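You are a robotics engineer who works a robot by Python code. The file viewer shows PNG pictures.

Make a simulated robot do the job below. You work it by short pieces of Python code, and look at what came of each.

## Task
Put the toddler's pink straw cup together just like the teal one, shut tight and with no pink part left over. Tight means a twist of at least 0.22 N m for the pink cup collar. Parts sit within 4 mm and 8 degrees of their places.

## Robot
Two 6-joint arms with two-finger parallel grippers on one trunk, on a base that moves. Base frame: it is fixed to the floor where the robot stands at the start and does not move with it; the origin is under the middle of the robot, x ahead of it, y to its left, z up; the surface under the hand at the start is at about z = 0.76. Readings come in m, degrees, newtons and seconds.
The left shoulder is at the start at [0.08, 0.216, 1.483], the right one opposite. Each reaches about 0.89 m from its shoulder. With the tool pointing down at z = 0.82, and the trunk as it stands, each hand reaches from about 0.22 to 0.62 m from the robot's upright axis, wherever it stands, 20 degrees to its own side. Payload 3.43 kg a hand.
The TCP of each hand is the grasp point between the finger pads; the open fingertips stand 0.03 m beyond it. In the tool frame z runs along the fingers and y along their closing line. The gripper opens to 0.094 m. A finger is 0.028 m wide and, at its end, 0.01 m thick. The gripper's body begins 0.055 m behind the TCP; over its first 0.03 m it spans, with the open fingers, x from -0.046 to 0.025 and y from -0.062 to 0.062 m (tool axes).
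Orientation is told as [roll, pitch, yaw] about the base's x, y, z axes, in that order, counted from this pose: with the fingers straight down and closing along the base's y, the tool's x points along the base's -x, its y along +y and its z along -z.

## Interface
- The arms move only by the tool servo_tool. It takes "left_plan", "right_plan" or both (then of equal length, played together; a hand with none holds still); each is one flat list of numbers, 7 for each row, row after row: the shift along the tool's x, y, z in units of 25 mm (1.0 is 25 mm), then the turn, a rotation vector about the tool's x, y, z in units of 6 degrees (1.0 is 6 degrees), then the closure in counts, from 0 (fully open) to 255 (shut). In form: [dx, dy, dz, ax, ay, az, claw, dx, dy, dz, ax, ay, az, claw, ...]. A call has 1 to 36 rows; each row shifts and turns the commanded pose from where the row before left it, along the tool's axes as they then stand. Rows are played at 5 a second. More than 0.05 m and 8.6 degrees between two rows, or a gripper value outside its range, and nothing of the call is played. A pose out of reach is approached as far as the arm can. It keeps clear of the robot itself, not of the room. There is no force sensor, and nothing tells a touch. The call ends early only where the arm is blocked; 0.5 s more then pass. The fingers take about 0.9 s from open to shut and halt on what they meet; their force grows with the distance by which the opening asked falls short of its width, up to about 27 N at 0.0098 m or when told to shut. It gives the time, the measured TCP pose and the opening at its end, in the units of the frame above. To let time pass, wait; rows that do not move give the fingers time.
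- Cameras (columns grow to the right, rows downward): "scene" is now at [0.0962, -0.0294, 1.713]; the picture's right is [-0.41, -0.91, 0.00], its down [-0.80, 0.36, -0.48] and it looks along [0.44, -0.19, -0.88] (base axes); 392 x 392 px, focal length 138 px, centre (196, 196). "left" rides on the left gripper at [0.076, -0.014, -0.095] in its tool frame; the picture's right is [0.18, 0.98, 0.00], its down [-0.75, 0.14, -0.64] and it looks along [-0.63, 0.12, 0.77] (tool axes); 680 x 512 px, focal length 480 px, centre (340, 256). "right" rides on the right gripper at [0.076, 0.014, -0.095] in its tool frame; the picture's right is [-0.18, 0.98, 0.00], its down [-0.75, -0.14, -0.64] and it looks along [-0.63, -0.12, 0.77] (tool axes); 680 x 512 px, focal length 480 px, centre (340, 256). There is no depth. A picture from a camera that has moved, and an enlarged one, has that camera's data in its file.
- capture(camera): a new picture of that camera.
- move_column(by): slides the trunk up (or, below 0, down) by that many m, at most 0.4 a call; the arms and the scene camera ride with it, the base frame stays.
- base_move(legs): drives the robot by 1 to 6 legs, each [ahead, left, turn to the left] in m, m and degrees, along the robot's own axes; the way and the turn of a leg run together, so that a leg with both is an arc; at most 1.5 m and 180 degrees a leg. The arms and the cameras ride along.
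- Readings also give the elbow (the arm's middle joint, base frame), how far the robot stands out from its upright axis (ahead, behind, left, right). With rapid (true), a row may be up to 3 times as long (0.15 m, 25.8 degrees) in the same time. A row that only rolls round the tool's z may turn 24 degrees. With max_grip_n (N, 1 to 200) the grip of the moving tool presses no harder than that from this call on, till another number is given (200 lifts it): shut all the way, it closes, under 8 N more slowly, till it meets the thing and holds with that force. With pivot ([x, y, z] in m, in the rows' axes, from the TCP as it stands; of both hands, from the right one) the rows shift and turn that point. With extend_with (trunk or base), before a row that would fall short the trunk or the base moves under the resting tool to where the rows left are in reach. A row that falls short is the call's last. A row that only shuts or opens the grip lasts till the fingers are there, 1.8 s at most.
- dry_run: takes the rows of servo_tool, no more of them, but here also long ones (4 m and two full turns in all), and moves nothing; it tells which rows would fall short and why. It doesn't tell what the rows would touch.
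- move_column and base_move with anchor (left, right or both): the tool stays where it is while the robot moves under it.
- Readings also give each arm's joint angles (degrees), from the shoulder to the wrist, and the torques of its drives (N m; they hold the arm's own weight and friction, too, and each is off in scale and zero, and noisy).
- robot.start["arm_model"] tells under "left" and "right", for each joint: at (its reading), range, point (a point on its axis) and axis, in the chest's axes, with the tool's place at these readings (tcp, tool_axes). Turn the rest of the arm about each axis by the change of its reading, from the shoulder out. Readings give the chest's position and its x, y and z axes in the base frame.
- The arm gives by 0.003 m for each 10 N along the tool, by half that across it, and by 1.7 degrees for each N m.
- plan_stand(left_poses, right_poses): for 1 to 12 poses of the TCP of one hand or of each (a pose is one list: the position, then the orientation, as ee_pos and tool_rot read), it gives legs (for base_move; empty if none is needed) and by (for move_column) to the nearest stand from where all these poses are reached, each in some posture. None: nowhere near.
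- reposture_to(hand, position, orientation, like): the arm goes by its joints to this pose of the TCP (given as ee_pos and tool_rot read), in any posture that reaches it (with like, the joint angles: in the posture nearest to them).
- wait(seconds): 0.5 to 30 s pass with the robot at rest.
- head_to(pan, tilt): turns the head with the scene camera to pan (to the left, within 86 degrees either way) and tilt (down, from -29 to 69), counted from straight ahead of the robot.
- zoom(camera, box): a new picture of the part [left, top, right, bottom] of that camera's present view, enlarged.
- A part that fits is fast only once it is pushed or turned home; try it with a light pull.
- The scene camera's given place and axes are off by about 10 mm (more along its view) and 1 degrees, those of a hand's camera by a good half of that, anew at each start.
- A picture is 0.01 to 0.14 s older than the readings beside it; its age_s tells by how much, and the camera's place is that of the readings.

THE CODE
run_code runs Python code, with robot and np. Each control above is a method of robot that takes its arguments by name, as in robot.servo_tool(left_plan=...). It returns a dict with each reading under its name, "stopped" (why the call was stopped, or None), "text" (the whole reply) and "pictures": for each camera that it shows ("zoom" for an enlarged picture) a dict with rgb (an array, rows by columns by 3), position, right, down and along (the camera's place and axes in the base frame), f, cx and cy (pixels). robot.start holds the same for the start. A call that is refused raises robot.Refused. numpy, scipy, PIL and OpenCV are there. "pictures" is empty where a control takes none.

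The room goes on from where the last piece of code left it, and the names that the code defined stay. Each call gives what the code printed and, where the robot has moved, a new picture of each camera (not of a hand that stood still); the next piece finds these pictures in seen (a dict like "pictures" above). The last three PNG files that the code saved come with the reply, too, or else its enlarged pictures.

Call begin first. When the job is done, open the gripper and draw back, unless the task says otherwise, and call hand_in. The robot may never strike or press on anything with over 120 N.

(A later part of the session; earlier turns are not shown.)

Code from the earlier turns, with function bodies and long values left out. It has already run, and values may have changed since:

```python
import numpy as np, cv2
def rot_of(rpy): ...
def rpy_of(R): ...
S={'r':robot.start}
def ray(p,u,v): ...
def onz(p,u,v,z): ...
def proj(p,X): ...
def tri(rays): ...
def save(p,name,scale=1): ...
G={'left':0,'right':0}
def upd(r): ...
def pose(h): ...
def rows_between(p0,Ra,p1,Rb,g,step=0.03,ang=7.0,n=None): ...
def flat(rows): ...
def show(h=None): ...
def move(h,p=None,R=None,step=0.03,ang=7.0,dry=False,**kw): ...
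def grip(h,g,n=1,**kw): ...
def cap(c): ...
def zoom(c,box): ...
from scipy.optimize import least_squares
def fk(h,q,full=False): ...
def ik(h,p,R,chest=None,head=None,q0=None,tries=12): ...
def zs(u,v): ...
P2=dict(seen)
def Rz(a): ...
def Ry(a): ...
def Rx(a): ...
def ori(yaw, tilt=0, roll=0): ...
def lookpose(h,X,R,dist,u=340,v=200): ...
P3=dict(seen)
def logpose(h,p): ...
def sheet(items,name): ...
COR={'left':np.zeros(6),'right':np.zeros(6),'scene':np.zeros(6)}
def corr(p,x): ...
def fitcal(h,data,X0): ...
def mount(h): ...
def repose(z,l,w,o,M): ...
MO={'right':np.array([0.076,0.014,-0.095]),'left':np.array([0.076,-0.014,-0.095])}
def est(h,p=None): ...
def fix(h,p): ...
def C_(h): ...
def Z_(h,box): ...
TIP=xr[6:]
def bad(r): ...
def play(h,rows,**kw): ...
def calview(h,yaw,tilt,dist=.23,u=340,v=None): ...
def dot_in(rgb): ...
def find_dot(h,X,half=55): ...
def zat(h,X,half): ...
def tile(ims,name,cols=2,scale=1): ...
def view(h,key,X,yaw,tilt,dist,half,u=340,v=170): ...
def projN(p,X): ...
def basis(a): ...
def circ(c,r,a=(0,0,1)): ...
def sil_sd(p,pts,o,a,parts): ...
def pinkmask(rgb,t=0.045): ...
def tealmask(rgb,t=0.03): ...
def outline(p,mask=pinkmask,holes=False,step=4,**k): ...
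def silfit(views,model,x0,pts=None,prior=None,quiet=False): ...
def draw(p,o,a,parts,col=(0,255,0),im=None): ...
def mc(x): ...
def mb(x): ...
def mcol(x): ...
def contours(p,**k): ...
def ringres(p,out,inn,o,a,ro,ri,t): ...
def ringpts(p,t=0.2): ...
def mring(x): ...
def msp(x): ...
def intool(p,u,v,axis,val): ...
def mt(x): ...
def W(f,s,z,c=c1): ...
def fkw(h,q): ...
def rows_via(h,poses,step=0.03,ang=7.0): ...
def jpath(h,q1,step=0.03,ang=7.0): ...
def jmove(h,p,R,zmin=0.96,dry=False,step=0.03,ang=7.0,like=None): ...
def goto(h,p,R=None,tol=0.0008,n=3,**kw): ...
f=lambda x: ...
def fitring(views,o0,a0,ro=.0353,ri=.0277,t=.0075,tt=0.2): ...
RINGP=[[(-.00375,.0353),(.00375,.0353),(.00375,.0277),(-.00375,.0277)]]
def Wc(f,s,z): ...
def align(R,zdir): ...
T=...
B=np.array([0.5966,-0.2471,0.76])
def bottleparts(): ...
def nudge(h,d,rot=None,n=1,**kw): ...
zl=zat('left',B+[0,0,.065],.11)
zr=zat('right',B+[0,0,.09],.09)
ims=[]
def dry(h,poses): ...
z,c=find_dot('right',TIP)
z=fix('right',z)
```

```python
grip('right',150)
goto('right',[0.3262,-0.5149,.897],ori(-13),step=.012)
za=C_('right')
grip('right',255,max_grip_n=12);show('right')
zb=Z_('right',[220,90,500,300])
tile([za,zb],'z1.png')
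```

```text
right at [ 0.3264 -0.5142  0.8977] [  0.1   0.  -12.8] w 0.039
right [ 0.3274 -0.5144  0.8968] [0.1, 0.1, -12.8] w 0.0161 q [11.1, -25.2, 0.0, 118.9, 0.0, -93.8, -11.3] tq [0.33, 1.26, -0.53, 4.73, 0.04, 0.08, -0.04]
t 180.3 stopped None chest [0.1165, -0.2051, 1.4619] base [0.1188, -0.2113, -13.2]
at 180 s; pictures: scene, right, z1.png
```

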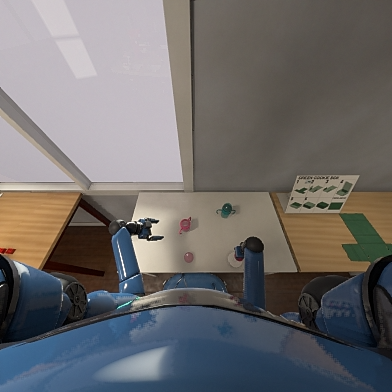

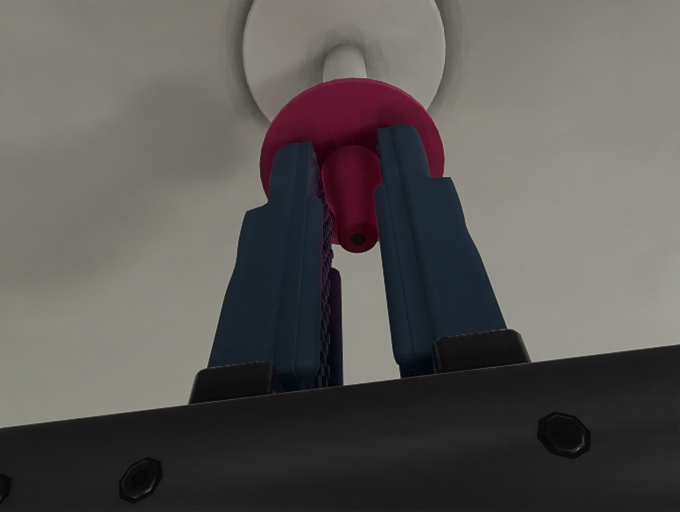

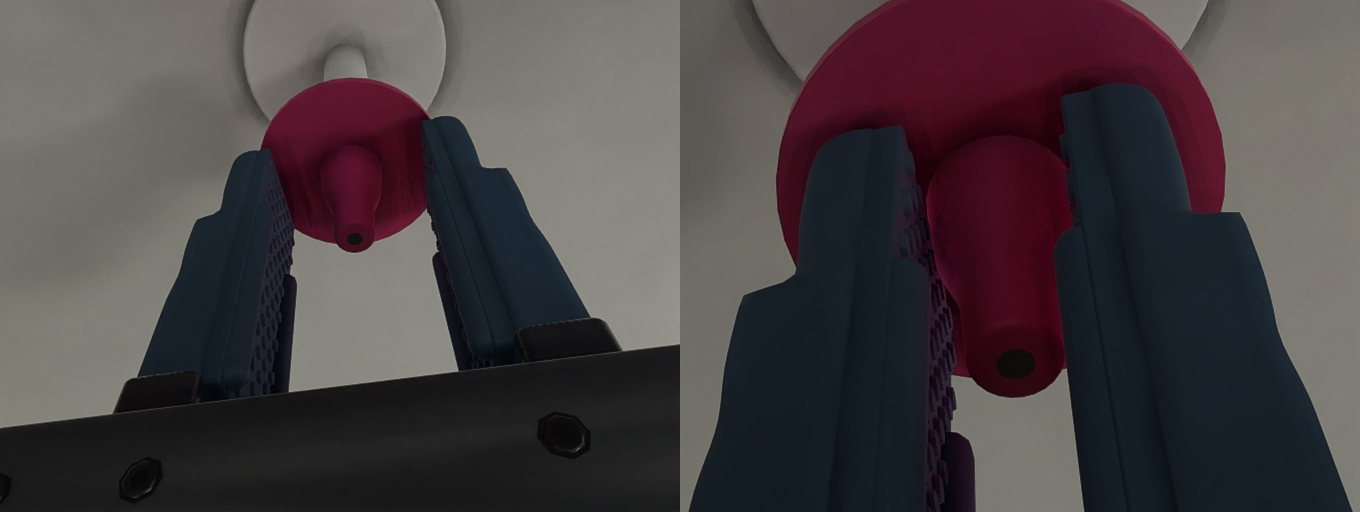

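```python
nudge('right',[0,0,0.03],n=5)
za=C_('right')
nudge('right',[0,0,0.055],n=6)
zb=C_('right');zs_=zoom('scene',[210,230,270,290])
tile([za,zb,zs_],'z1.png',cols=3,scale=.7);show('right')
```

```text
right [ 0.3266 -0.5126  0.9812] [0.1, 0.1, -12.9] w 0.0161 q [10.9, -24.1, 0.0, 133.4, 0.0, -109.4, -11.0] tq [-0.43, 1.46, -0.34, 5.28, -0.05, 0.04, 0.02]
t 183.4 stopped None chest [0.1167, -0.2052, 1.4619] base [0.1188, -0.2113, -13.2]
at 183 s; pictures: scene, right, z1.png
```

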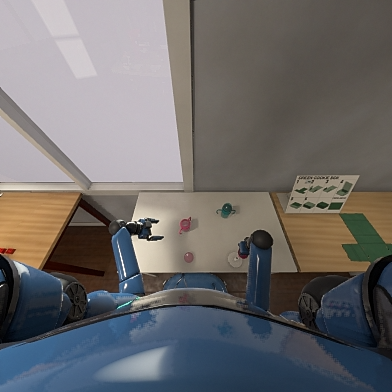

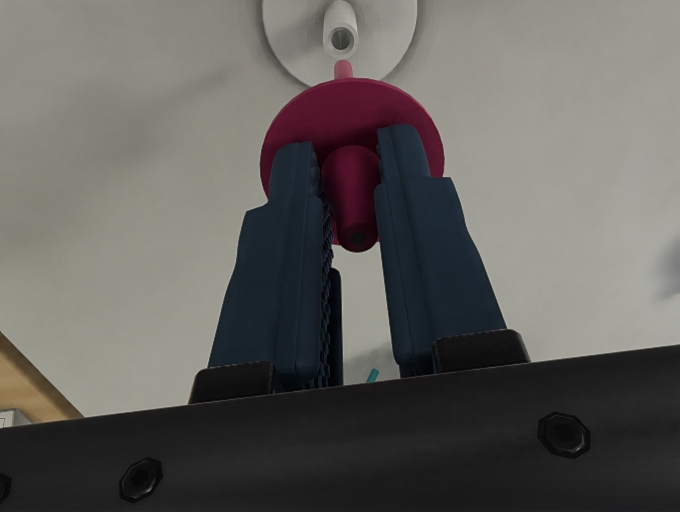

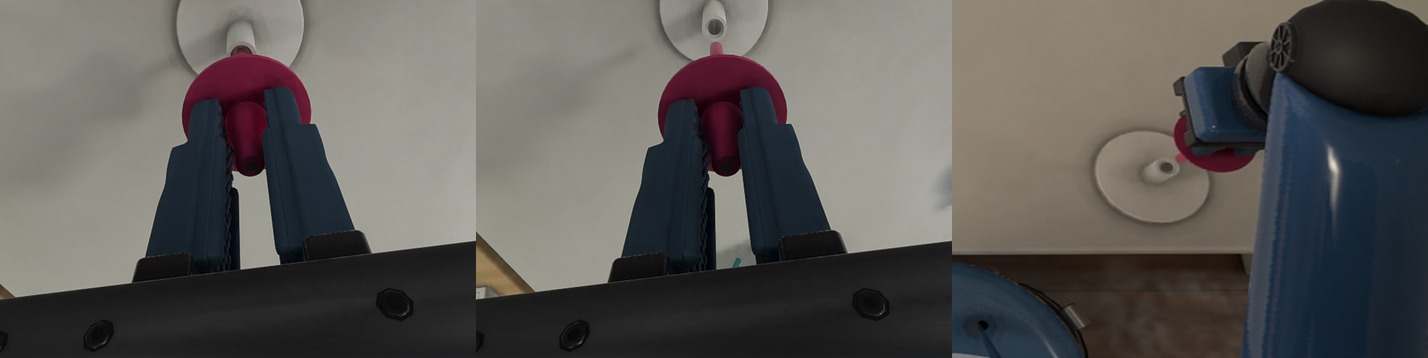

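```python
B=np.array([0.5970,-0.2471,0.76])
move('right',[0.50,-0.35,1.015],ori(5),step=.025)
goto('right',[B[0],B[1],1.015],ori(10))
goto('right',[B[0],B[1],.915],ori(10),step=.012)
zr=Z_('right',[170,0,540,278]);zl=zat('left',B+[0,0,.10],.09)
tile([zr,zl],'z1.png')
```

```text
['right hand out of reach, approached as far as the arm can: row 6 (row 6: joint 5 at its end (1 is at the shoulder); short by 0.013 m and 1.0 degrees)']
['right hand out of reach, approached as far as the arm can: row 3 (row 3: joint 5 at its end (1 is at the shoulder); short by 0.01 m and 1.0 degrees)']
right at [ 0.4539 -0.3898  0.9987] [-0.1 -0.8 -0.3] w 0.0161
right at [ 0.5967 -0.2476  0.9152] [-0.1 -0.1 10. ] w 0.0161
at 191 s; pictures: scene, right, z1.png
```

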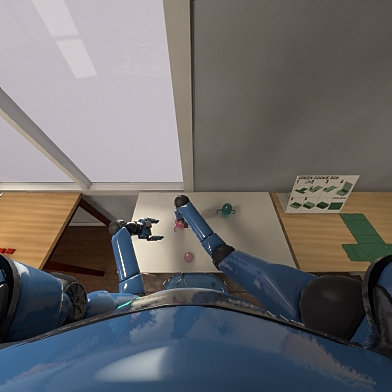

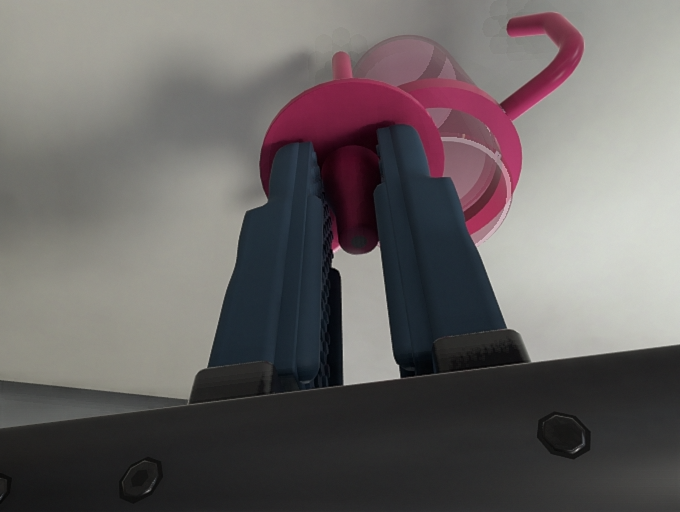

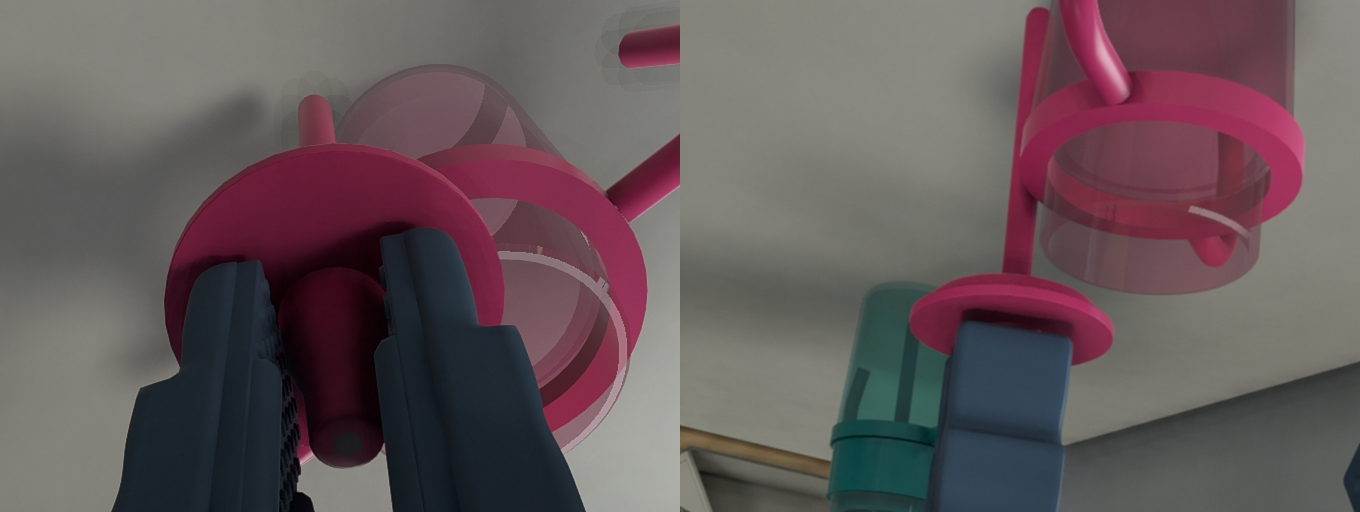

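```python
class Short(Exception): pass
def play(h,rows,**kw):
    for i in range(0,len(rows),36):
        r=upd(robot.servo_tool(**{h+'_plan':flat(rows[i:i+36])},**kw))
        if bad(r): raise Short(str(bad(r)))
    return r
nudge('right',[-0.008,-0.008,0],n=3)
print(ik('right',[0.589,-0.2556,1.02],ori(10),tries=0),ik('right',[0.625,-0.22,1.02],ori(10),tries=0))
nudge('right',[0,0,0.10],n=8)
zr=C_('right');zl=zat('left',[0.615,-0.235,0.86],.13)
tile([zr,zl],'z1.png');show('right')
```

```text
[[-34.8, 22.1, 0.0, 90.0, 0.0, -112.1, 11.8]] [[-36.9, 29.7, 0.0, 77.8, 0.0, -107.4, 13.9]]
right [ 0.5888 -0.2548  1.0149] [-0.1, -0.1, 10.0] w 0.0161 q [-34.9, 21.5, 0.0, 89.9, -0.2, -111.4, 11.8] tq [-0.22, 12.89, -0.39, 4.92, -0.05, 0.09, -0.01]
t 194.3 stopped None chest [0.1153, -0.205, 1.4615] base [0.1188, -0.2113, -13.2]
at 194 s; pictures: scene, right, z1.png
```

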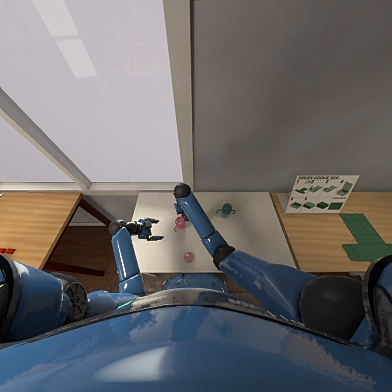

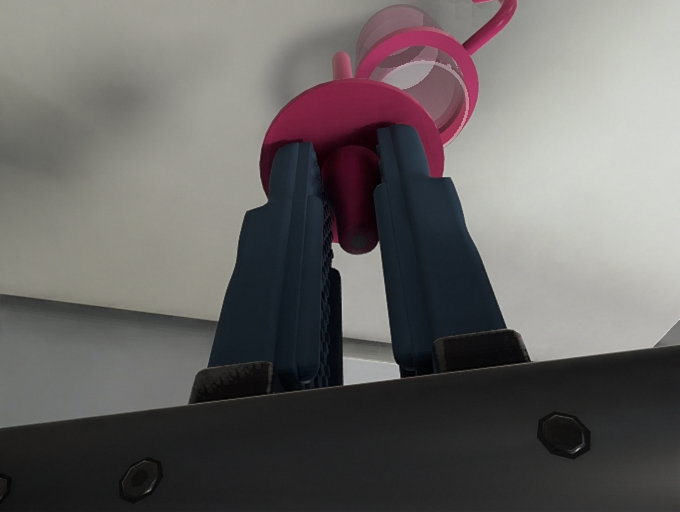

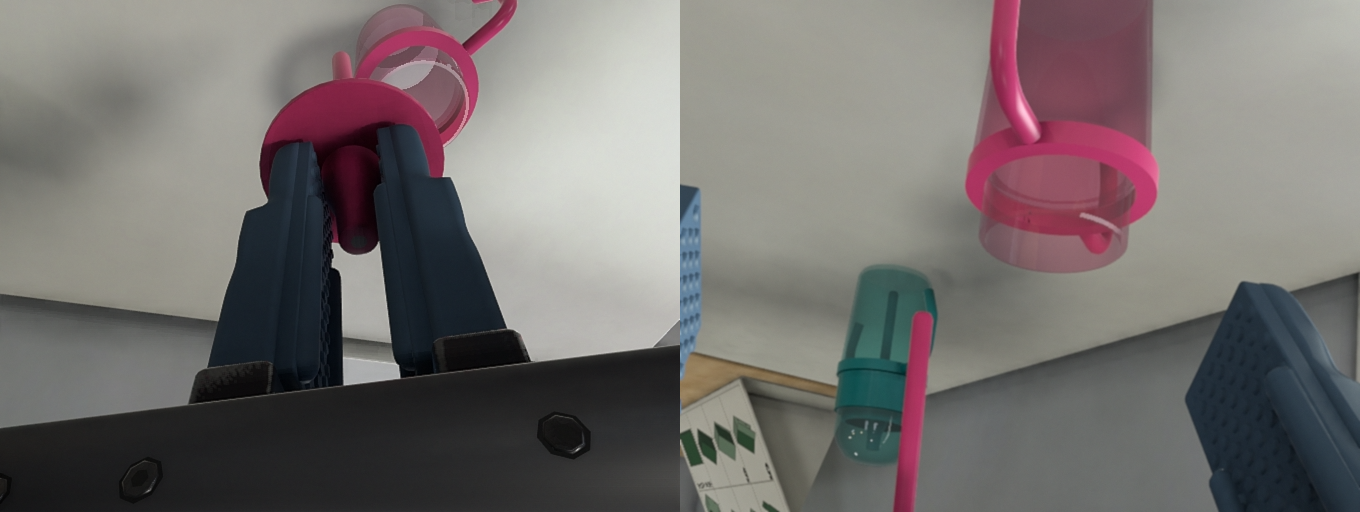

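```python
BR=[[(.004,.0289),(.076,.033)],[(.076,.0353),(.0835,.0353)],[(.076,.0268),(.1036,.0268)]]
def mB(x): return [x[0],x[1],.76],[0,0,1],BR
zr2=Z_('right',[320,0,540,166]);zl2=zat('left',[0.621,-0.22,0.83],.08)
xB=silfit([zr2,zl2],mB,[0.621,-0.22])
B0=B.copy();B=np.array([xB[0],xB[1],.76]);print('moved',(B-B0).round(4))
X,e=tri([ray(zr,342,58),ray(zl,243,318)]);print('straw end',X.round(4),e,zr['R'].T@(X-zr['T']))
tile([draw(p,*mB(xB)) for p in (zr2,zl2)],'z1.png')
```

```text
[ 0.6214 -0.2175] med res mm 0.85 inl 0.45
moved [0.0244 0.0296 0.    ]
straw end [ 0.586  -0.2573  0.8884] [0.0003665797283497505, 0.0003665797283496728] [ 0.0021953  -0.00127177  0.12638282]
at 194 s; pictures: z1.png
```

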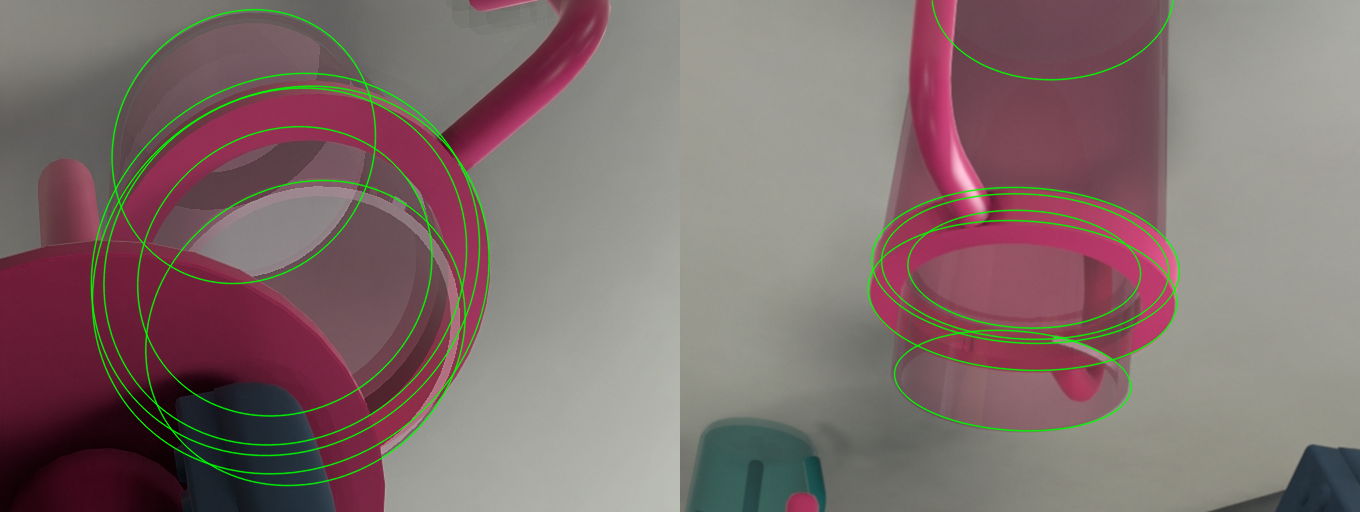

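```python
B=np.array([0.6221,-0.2178,.76]);Rr=ori(10);ST=np.array([0.0008,-0.0004,0.033])
goto('right',B+[0,0,.288]-Rr@ST,Rr)
T,_=est('right');assert np.linalg.norm((T-B)[:2])<.004
goto('right',B+[0,0,.122]-Rr@ST,Rr,step=.012)
zr=Z_('right',[200,40,500,266]);zl=zat('left',B+[0,0,.105],.06)
FL=[[(0,.0267),(-.002,.0267)]]
ims=[]
for z in (zr,zl):
    im=draw(z,B,[0,0,1],[[(.1036,.0268)]]);ims.append(draw(z,zr['T']+zr['R']@ST,[0,0,1],FL,(0,255,255),im))
tile(ims+[zr,zl],'z1.png')
```

```text
Traceback (most recent call last):
  File "code54", line 2, in <module>
    goto('right',B+[0,0,.288]-Rr@ST,Rr)
    ~~~~^^^^^^^^^^^^^^^^^^^^^^^^^^^^^^^
  File "code33", line 8, in goto
    r=play(h,rows_between(T,Rc,p,R,G[h],kw.get('step',.02),kw.get('ang',6)))
  File "code52", line 5, in play
    if bad(r): raise Short(str(bad(r)))
               ^^^^^^^^^^^^^^^^^^^^^^^^
Short: ['right hand out of reach, approached as far as the arm can: row 4 (row 4: joint 5 at its end (1 is at the shoulder); short by 0.015 m and 0.0 degrees)']
at 195 s; pictures: scene, right
```

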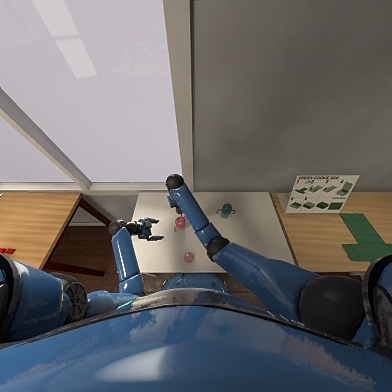

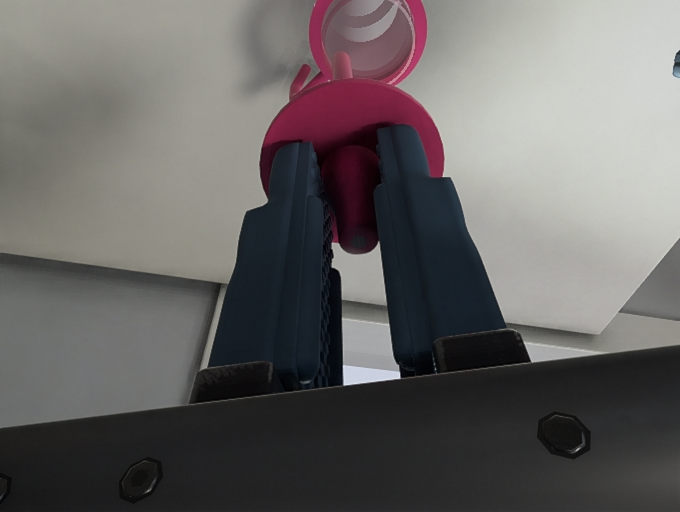

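```python
goto('right',B+[0,0,.222]-Rr@ST,Rr)
T,_=est('right');assert np.linalg.norm((T-B)[:2])<.004
goto('right',B+[0,0,.122]-Rr@ST,Rr,step=.012)
zr=Z_('right',[200,40,500,266]);zl=zat('left',B+[0,0,.105],.06)
FL=[[(0,.0267),(-.002,.0267)]]
ims=[]
for z in (zr,zl):
    im=draw(z,B,[0,0,1],[[(.1036,.0268)]]);ims.append(draw(z,zr['T']+zr['R']@ST,[0,0,1],FL,(0,255,255),im))
tile(ims+[zr,zl],'z1.png')
```

```text
right at [ 0.6233 -0.2173  1.0146] [ 0.1  0.  10.1] w 0.0161
right at [ 0.6225 -0.217   0.9153] [ 0.3 -0.1 10. ] w 0.0161
at 200 s; pictures: scene, right, z1.png
```

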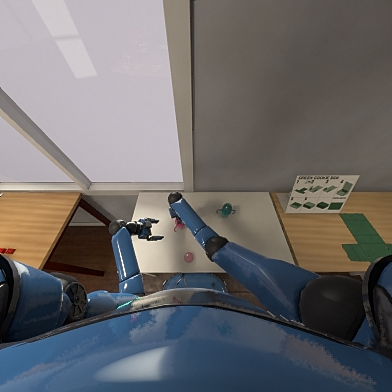

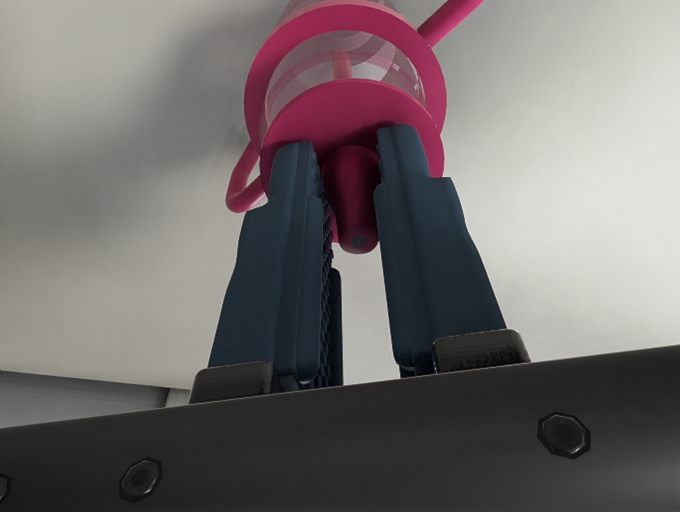

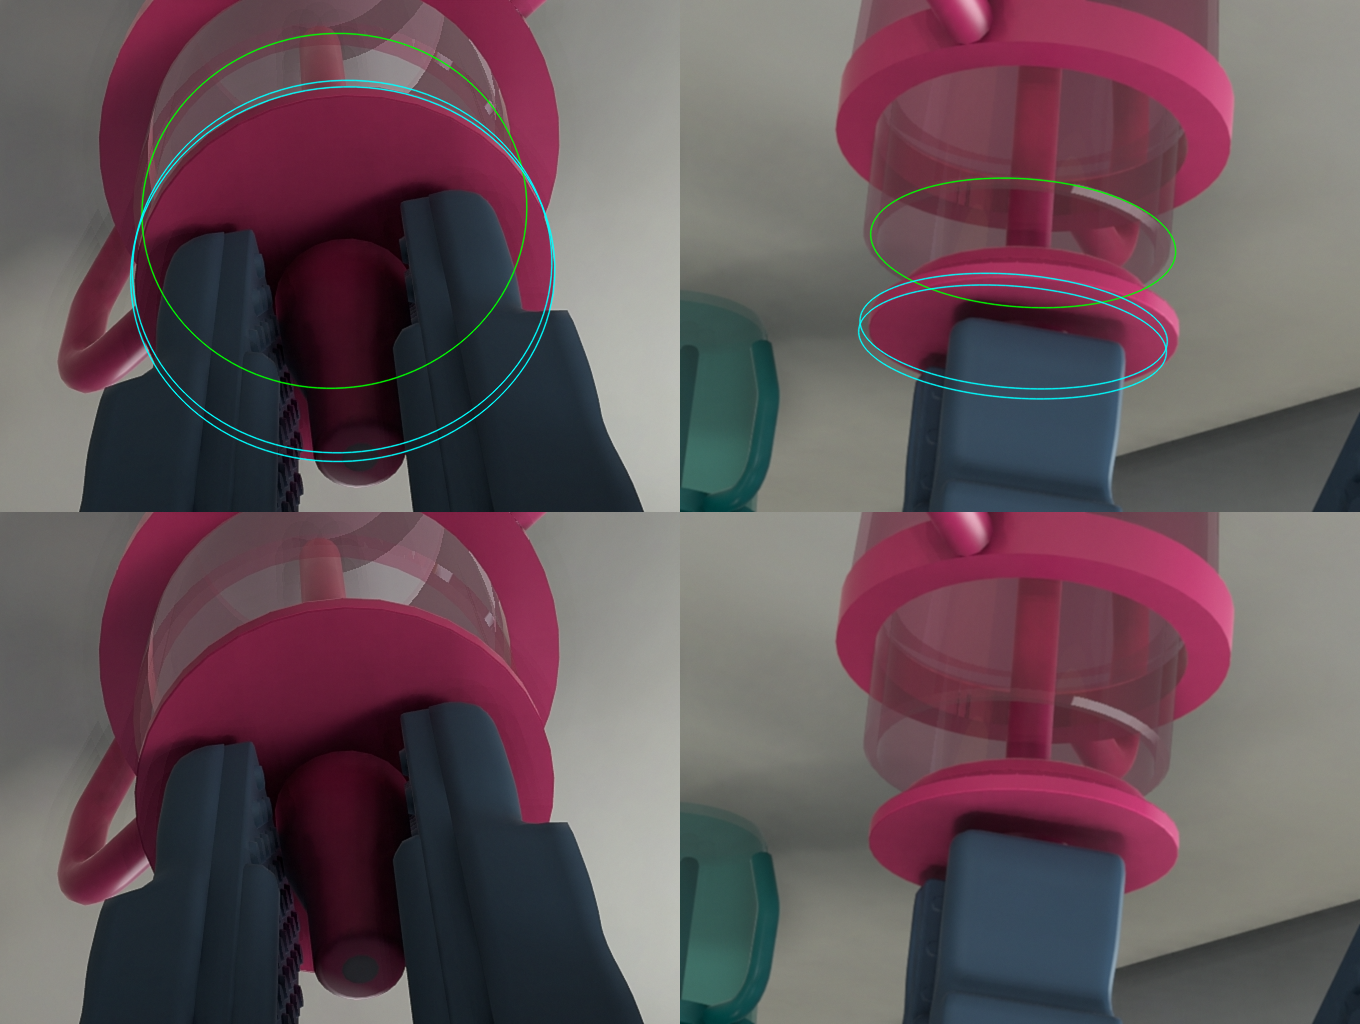

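```python
def azi(p,a,b):
    o,d1=ray(p,*a);o,d2=ray(p,*b);d=d1[:2]/np.linalg.norm(d1[:2])+d2[:2]/np.linalg.norm(d2[:2]);return o[:2],d/np.linalg.norm(d)
def circpts(obs,x0,r,zfix=None):
    def f(x):
        out=[]
        for p,pts in obs:
            c=[x[0],x[1],x[2] if zfix is None else zfix]
            out+=list(sil_sd(p,np.array(pts,float),c,[0,0,1],[[(0,r)]])*abs((c-p['position'])@p['along'])/p['f']*1e3)
        return np.r_[out,(x[2]-x0[2])*10]
    s=least_squares(f,x0,x_scale=1e-3);print(s.x.round(4),s.fun.round(2));return s.x
fl=circpts([(zl,[(189,326),(500,342),(235,380),(450,381),(335,274)]),(zr,[(134,275),(554,265),(350,96)])],[B[0],B[1],.882],.0267)
rg=circpts([(zl,[(156,130),(551,150),(345,42)]),(zr,[(99,140),(559,135)])],[B[0],B[1],.8435],.0353)
nk=circpts([(zl,[(184,235),(491,255),(330,178)]),(zr,[(335,26),(450,60)])],[B[0],B[1],.8636],.0268)
```

```text
[ 0.6234 -0.217   0.8809] [-0.08  0.75  1.69 -0.42  0.91  0.31  0.07  0.06 -0.01]
[ 0.622  -0.2181  0.8443] [-0.21 -0.34 -0.1  -0.37 -0.21  0.01]
[ 0.6211 -0.2179  0.8638] [ 0.22  0.16  0.06 -0.03 -0.04  0.  ]
at 200 s; pictures: none, as the robot has not moved
```

```python
B=np.array([0.6213,-0.218,.76])
nudge('right',[-0.0021,-0.001,-0.005],n=3)
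z0=zat('left',B+[0,0,.105],.06)
nudge('right',[0,0,-0.009],n=5)
zr=Z_('right',[200,40,500,266]);zl=zat('left',B+[0,0,.105],.06);print(zr['T'])
tile([z0,zl,zr],'z1.png')
```

```text
[ 0.62064237 -0.21731557  0.90149781]
at 202 s; pictures: scene, right, z1.png
```

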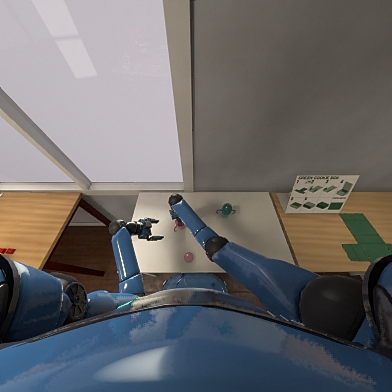

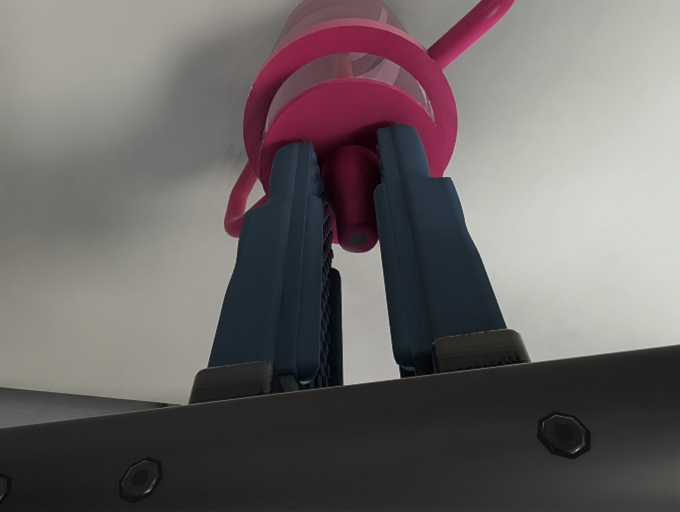

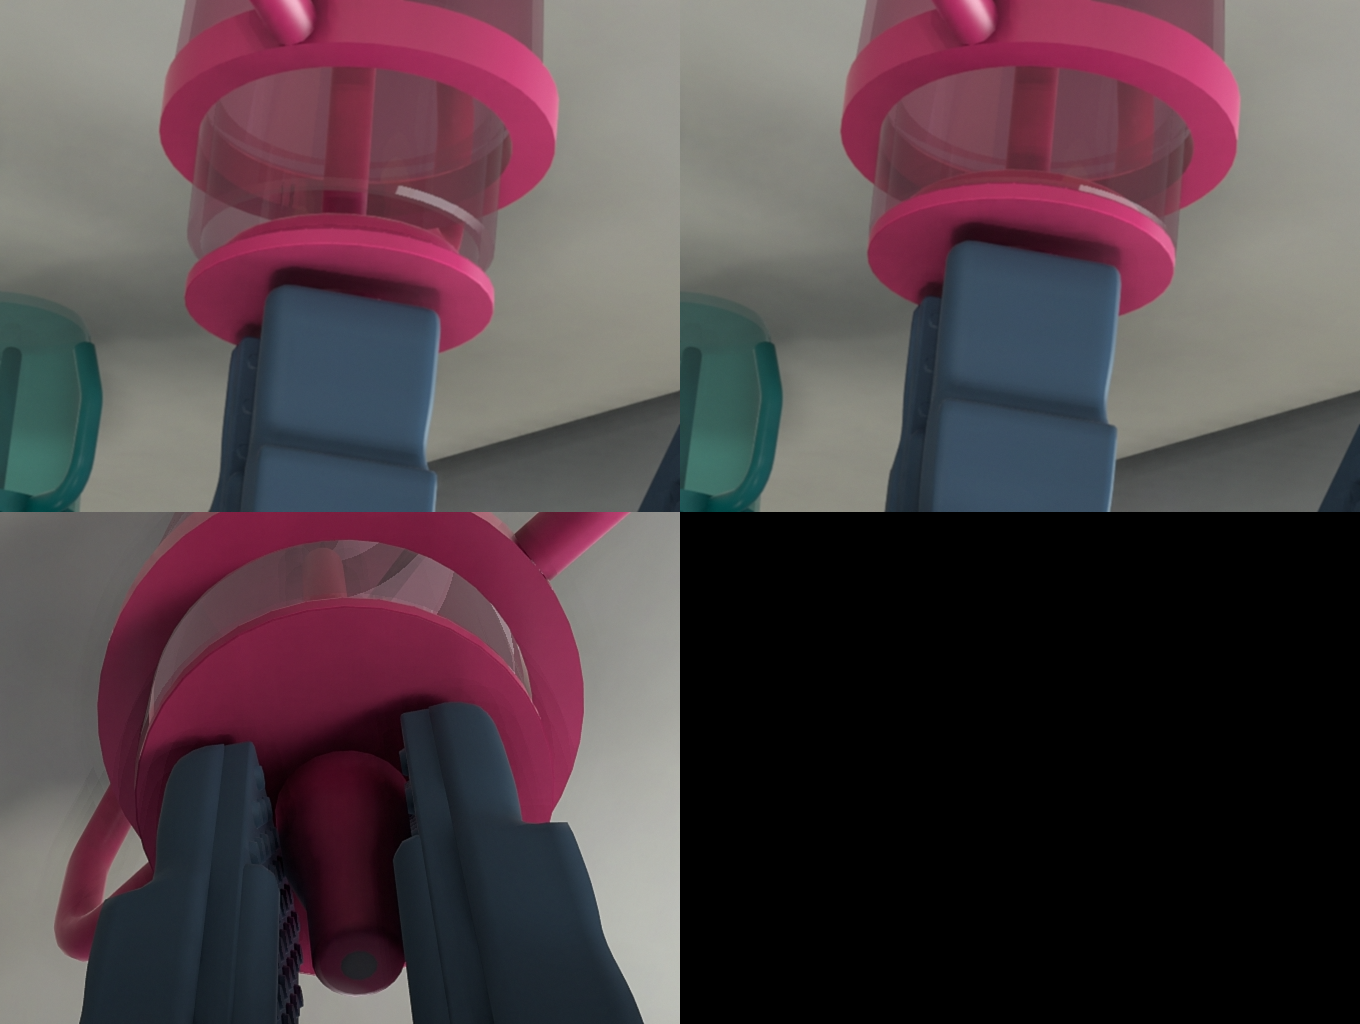

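```python
nudge('right',[0,0,-0.002],n=2)
z0=zat('left',B+[0,0,.105],.06)
grip('right',140)
nudge('right',[0,0,0.06],n=5)
zl=zat('left',B+[0,0,.105],.06);zr=zat('right',B+[0,0,.11],.06)
z,c=find_dot('right',B+[0,0,.138]);z=fix('right',z)
tile([z0,zl,zr],'z1.png');print(onz(z,*c,0.898))
```

```text
[ 0.62163896 -0.21776326  0.898     ]
at 205 s; pictures: scene, right, z1.png
```

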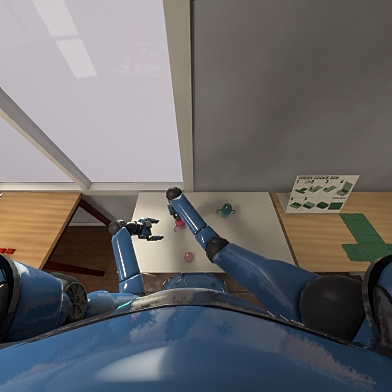

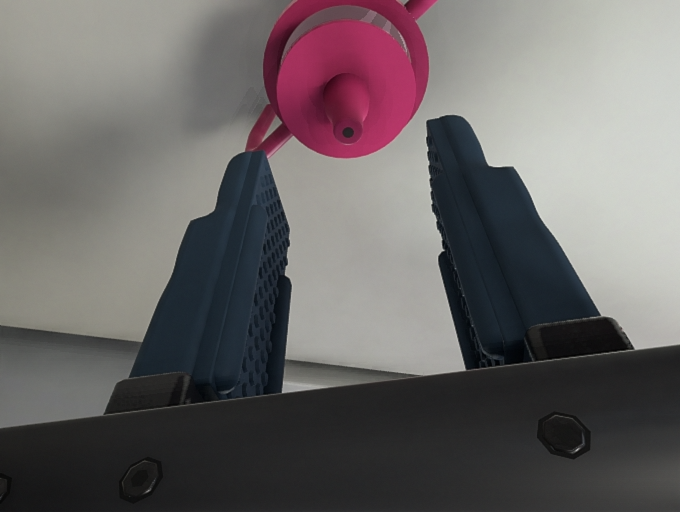

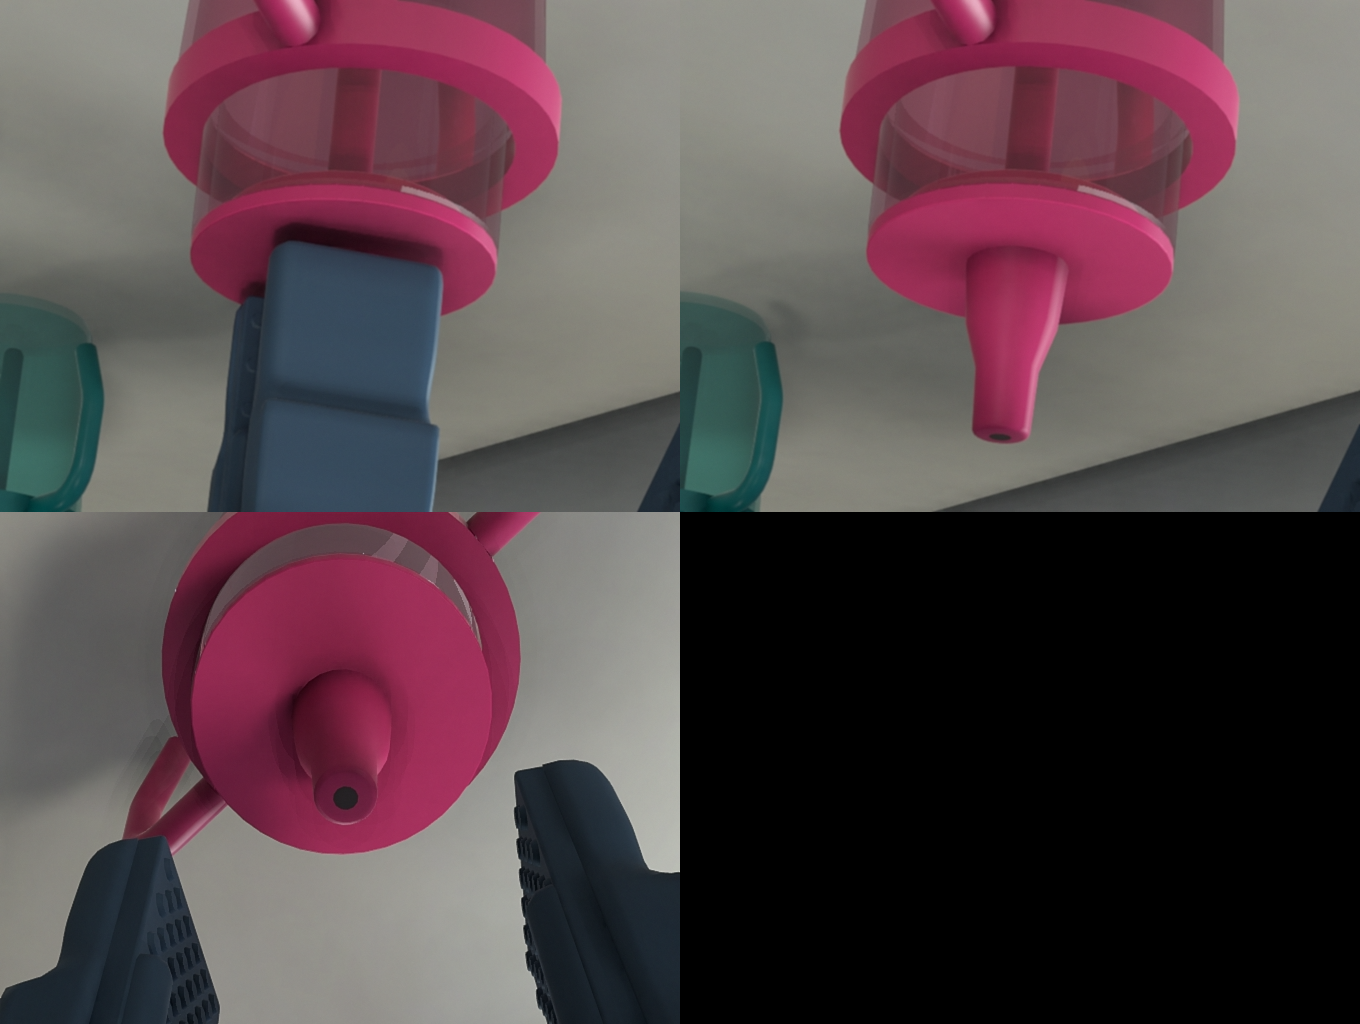

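```python
print('pink tip',tri([ray(z,*c),ray(zl,320,437)]))
print('teal tip',tri([ray(corr(P3['tealz2'],COR['right']),348.7,434.7),ray(corr(P2['tealz'],COR['left']),291,411)]))
a=C_('right')
h1=onz(a,420,7,.840);h2=onz(a,262,153,.840);d=h1-h2;print(h1,h2,np.degrees(np.arctan2(d[1],d[0])))
B=np.array([0.6214,-0.2178,.76])
for yaw in (40,50):
  for t in (80,72):
    R=ori(yaw,t,180)
    for dz in (0,-.05,-.1):
        print(yaw,t,dz,[ik('right',B+[0,0,.05]-R[:,2]*k,R,chest=np.array(S['r']['chest position'])+[0,0,dz],tries=4) for k in (.016,.10)])
for dz in (0,-.05,-.1): print(dz,[ik('left',[B[0],B[1],zz],ori(0),chest=np.array(S['r']['chest position'])+[0,0,dz],tries=0) for zz in (.88,.95,.97)])
```

```text
pink tip (array([ 0.62130245, -0.21779063,  0.89855045]), [6.375720761732682e-05, 6.375720761733312e-05])
teal tip (array([ 0.63638875, -0.55305778,  0.89930094]), [0.0007283319156220445, 0.0007283319156219448])
[ 0.59690095 -0.18792525  0.84      ] [ 0.65966901 -0.2578425   0.84      ] 131.9158389368515
40 80 0 [[], [[-18.3, -0.9, 0.0, 50.0, 125.4, -43.5, 38.7], [-18.3, -0.9, 0.0, 50.0, -54.6, 43.5, -141.3]]]
40 80 -0.05 [[[-26.8, 6.0, 0.0, 50.3, 128.5, -33.8, 41.4], [-26.8, 6.0, 0.0, 50.3, -51.5, 33.7, -138.6]], [[-18.3, -8.0, 0.0, 69.3, 112.9, -37.5, 55.2], [-18.3, -8.0, 0.0, 69.3, -67.1, 37.5, -124.8]]]
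40 80 -0.1 [[[-26.8, -0.1, 0.0, 68.5, 110.6, -27.7, 62.1], [-26.8, -0.1, 0.0, 68.5, -69.4, 27.7, -117.9]], [[-18.3, -12.5, 0.0, 83.7, 99.7, -34.7, 71.4], [-18.3, -12.5, 0.0, 83.7, -80.3, 34.7, -108.6]]]
40 72 0 [[[-27.4, 11.7, 0.0, 37.4, 128.7, -31.8, 38.3], [-27.4, 11.6, 0.0, 37.4, -51.3, 31.8, -141.7]], [[-19.6, -5.7, 0.0, 65.1, 104.8, -32.8, 61.1], [-19.6, -5.7, 0.0, 65.1, -75.2, 32.8, -118.9]]]
40 72 -0.05 [[[-27.4, 3.1, 0.0, 60.6, 104.0, -25.1, 66.2], [-27.4, 3.1, 0.0, 60.6, -76.0, 25.1, -113.8]], [[-19.6, -10.5, 0.0, 80.3, 88.4, -31.6, 80.4], [-19.6, -10.5, 0.0, 80.3, -91.6, 31.6, -99.6]]]
40 72 -0.1 [[[-27.4, -1.3, 0.0, 75.8, 80.5, -24.7, 92.0], [-27.4, -1.3, 0.0, 75.8, -99.5, 24.6, -88.0]], [[-19.6, -13.6, 0.0, 92.6, 73.8, -33.1, 97.6], [-19.6, -13.6, 0.0, 92.6, -106.2, 33.0, -82.4]]]
50 80 0 [[], [[-10.1, 6.0, 0.0, 41.3, 109.3, -56.3, 44.8], [-10.1, 6.0, 0.0, 41.4, -70.7, 56.3, -135.2]]]
50 80 -0.05 [[[-21.3, 10.4, 0.0, 44.3, 113.4, -45.5, 49.5], [-21.3, 10.4, 0.0, 44.3, -66.6, 45.5, -130.5]], [[-10.1, -2.3, 0.0, 63.5, 99.7, -52.8, 61.3], [-10.1, -2.3, 0.0, 63.5, -80.3, 52.8, -118.7]]]
50 80 -0.1 [[[-21.3, 3.6, 0.0, 64.3, 100.1, -41.7, 67.8], [-21.3, 3.5, 0.0, 64.3, -79.9, 41.7, -112.2]], [[-10.1, -6.9, 0.0, 78.6, 91.6, -51.8, 74.5], [-10.1, -6.9, 0.0, 78.6, -88.4, 51.8, -105.5]]]
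50 72 0 [[[-22.1, 17.6, 0.0, 27.7, 114.7, -43.2, 42.8], [-22.2, 17.6, 0.0, 27.7, -65.4, 43.2, -137.1]], [[-11.7, -0.1, 0.0, 59.1, 93.2, -48.0, 64.2], [-11.8, -0.1, 0.0, 59.1, -86.8, 48.0, -115.8]]]
50 72 -0.05 [[[-22.1, 6.8, 0.0, 56.0, 95.0, -38.7, 68.7], [-22.2, 6.8, 0.0, 56.0, -85.0, 38.6, -111.3]], [[-11.7, -5.2, 0.0, 75.2, 83.3, -48.3, 78.9], [-11.8, -5.3, 0.0, 75.2, -96.7, 48.3, -101.1]]]
50 72 -0.1 [[[-22.1, 2.0, 0.0, 72.0, 80.9, -39.1, 86.7], [-22.2, 2.0, 0.0, 72.0, -99.1, 39.1, -93.3]], [[-11.7, -8.4, 0.0, 88.0, 75.2, -50.1, 91.4], [-11.8, -8.4, 0.0, 88.0, -104.8, 50.1, -88.6]]]
0 [[[-15.3, 12.1, 0.0, 79.1, -0.0, -91.2, 28.3]], [[-15.3, 12.3, 0.0, 91.4, -0.0, -103.7, 28.3]], [[-15.3, 12.8, 0.0, 94.4, -0.0, -107.2, 28.3]]]
-0.05 [[[-15.3, 12.0, 0.0, 88.2, -0.0, -100.2, 28.3]], [[-15.3, 13.8, 0.0, 98.4, -0.0, -112.3, 28.3]], []]
-0.1 [[[-15.3, 13.1, 0.0, 95.8, -0.0, -108.9, 28.3]], [], []]
at 205 s; pictures: none, as the robot has not moved
```

```python
COLC=np.array([0.6598,0.0893,0.76])
move('left',[0.62,0.04,0.96],ori(-50,15))
goto('left',COLC+[-0.01,0,.15],ori(10),step=.03)
move('right',[0.50,-0.36,0.97],ori(20,10))
Rh=ori(42,80,180)
ph=B+[0,0,.05]-Rh[:,2]*.016
path=jmove('right',ph-Rh[:,2]*.13+[0,0,.12],Rh,dry=True,like=[-15,-15,0,100,70,-35,100])
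cams=np.array([p+R@MO['right'] for p,R in path]);tips=np.array([p+R[:,2]*.03 for p,R in path])
print(cams.round(3).tolist());print(tips.round(3).tolist())
```

```text
left at [0.6494 0.0897 0.9103] [ 0.   0.1 10. ] w 0.0942
right to [-8.8, -18.4, 0.0, 94.1, 89.9, -45.3, 79.8] n 27 box [ 0.491 -0.348  0.94 ] [ 0.514 -0.268  0.96 ]
[[0.407, -0.368, 1.039], [0.405, -0.357, 1.032], [0.403, -0.347, 1.026], [0.402, -0.338, 1.023], [0.401, -0.33, 1.021], [0.4, -0.322, 1.02], [0.4, -0.314, 1.02], [0.401, -0.307, 1.021], [0.402, -0.302, 1.023], [0.404, -0.297, 1.026], [0.407, -0.293, 1.03], [0.41, -0.292, 1.033], [0.413, -0.291, 1.036], [0.416, -0.291, 1.04], [0.42, -0.292, 1.043], [0.424, -0.294, 1.046], [0.428, -0.298, 1.049], [0.433, -0.302, 1.052], [0.437, -0.308, 1.054], [0.442, -0.314, 1.056], [0.446, -0.322, 1.057], [0.45, -0.33, 1.057], [0.454, -0.34, 1.056], [0.458, -0.35, 1.055], [0.461, -0.361, 1.052], [0.463, -0.372, 1.048], [0.464, -0.378, 1.046]]
[[0.503, -0.344, 0.931], [0.502, -0.331, 0.925], [0.501, -0.318, 0.92], [0.5, -0.308, 0.918], [0.499, -0.298, 0.916], [0.498, -0.288, 0.915], [0.498, -0.28, 0.915], [0.497, -0.272, 0.916], [0.498, -0.265, 0.918], [0.498, -0.258, 0.92], [0.5, -0.253, 0.923], [0.501, -0.25, 0.925], [0.502, -0.247, 0.928], [0.504, -0.246, 0.931], [0.506, -0.245, 0.934], [0.509, -0.245, 0.937], [0.511, -0.246, 0.939], [0.514, -0.247, 0.942], [0.516, -0.25, 0.945], [0.519, -0.253, 0.947], [0.522, -0.257, 0.949], [0.525, -0.262, 0.95], [0.528, -0.268, 0.951], [0.531, -0.275, 0.951], [0.533, -0.282, 0.951], [0.535, -0.29, 0.95], [0.536, -0.294, 0.95]]
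at 212 s; pictures: scene, right, left
```

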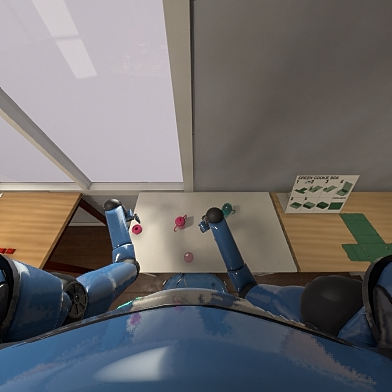

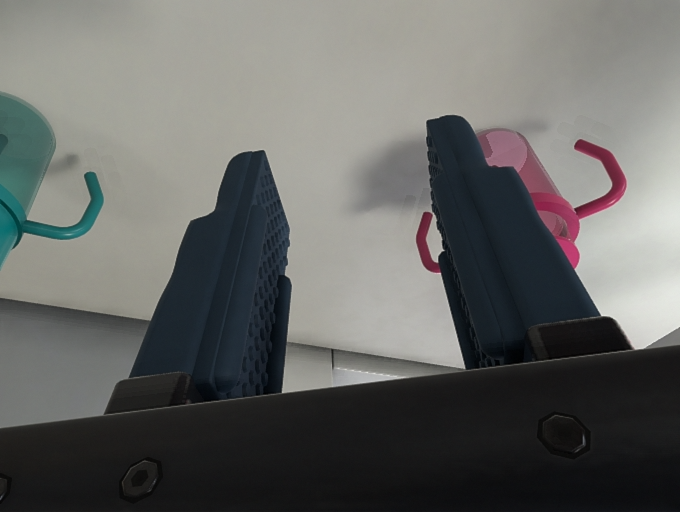

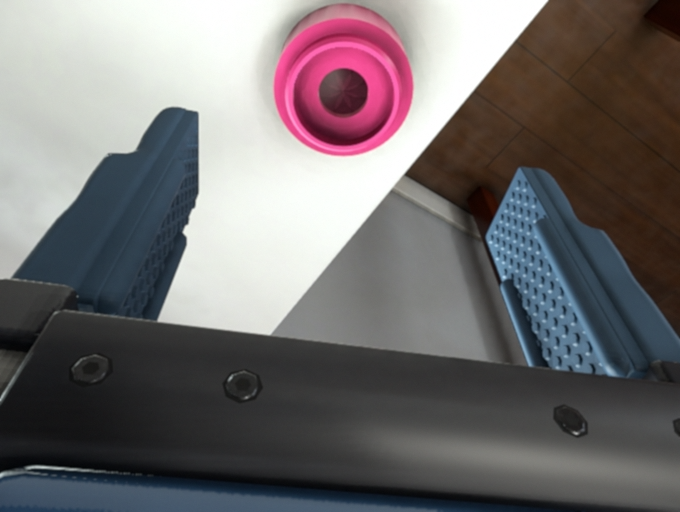

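```python
play('right',rows_via('right',path,.04,8))
r=upd(robot.move_column(by=-0.04));print(r['stopped'])
grip('right',38)
goto('right',ph-Rh[:,2]*.10,Rh)
show()
zr=C_('right');save(draw(zr,B,[0,0,1],BR),'z1.png')
```

```text
None
right at [ 0.5362 -0.295   0.8308] [   0.3   79.9 -137.3] w 0.0799
left [0.6494 0.0897 0.8702] [0.0, 0.1, 10.0] w 0.0942 q [27.1, 10.2, 0.0, 87.0, -0.1, -97.4, -4.1] tq [-0.88, 10.71, 0.07, 8.02, -0.19, -0.19, -0.11]
right [ 0.5376 -0.2954  0.8304] [0.4, 79.9, -137.2] w 0.0799 q [-13.5, -8.1, 0.0, 67.9, 108.2, -43.8, 56.5] tq [-0.81, 5.1, -0.45, 4.57, 0.71, -0.45, -0.02]
t 222.0 stopped None chest [0.115, -0.2045, 1.4224] base [0.1188, -0.2113, -13.2]
at 222 s; pictures: scene, right, left, z1.png
```

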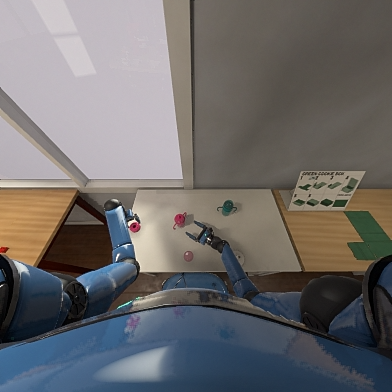

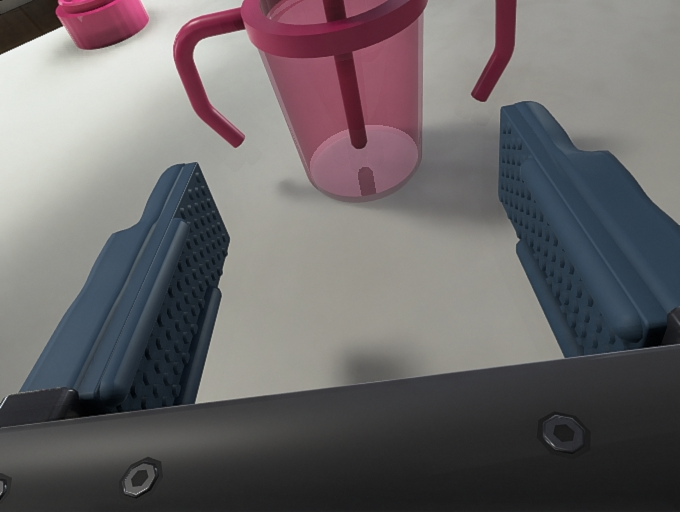

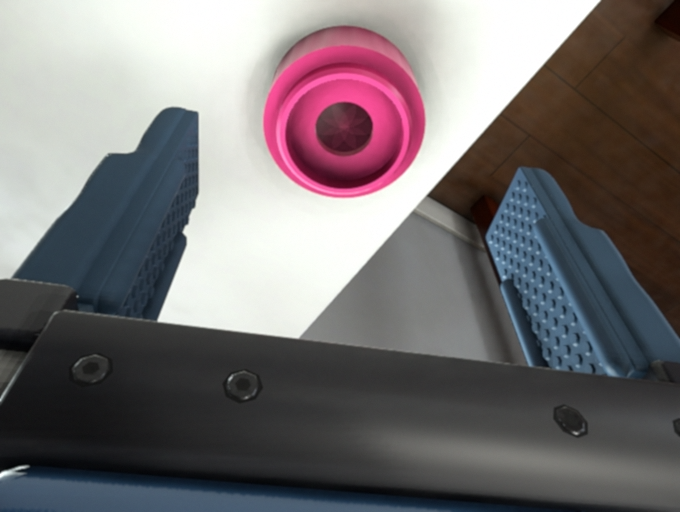

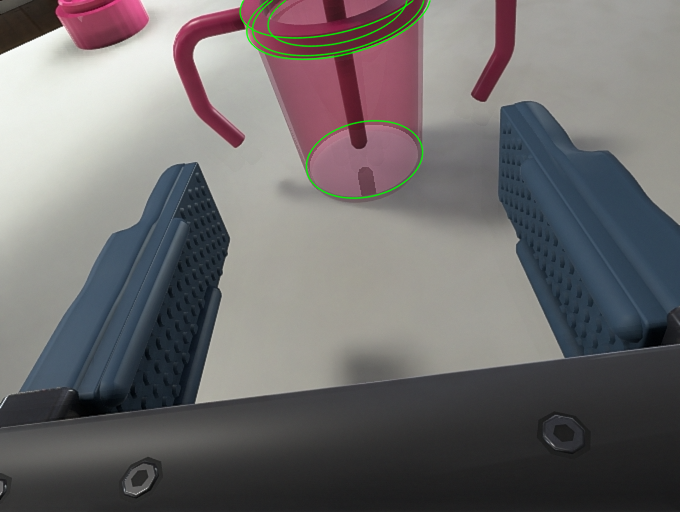

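```python
fw=np.array([np.cos(np.radians(42)),np.sin(np.radians(42)),0])
goto('right',ph-fw*.025,Rh,step=.012)
zr=C_('right');save(draw(zr,B,[0,0,1],BR),'z1.png')
for uv in [(0,0)]: pass
zs_=zoom('scene',[160,195,240,275]);save(zs_,'z2.png',2)
```

```text
right at [ 0.5918 -0.2446  0.8127] [  -1.6   79.7 -139.3] w 0.0799
at 225 s; pictures: scene, right, z1.png, z2.png
```

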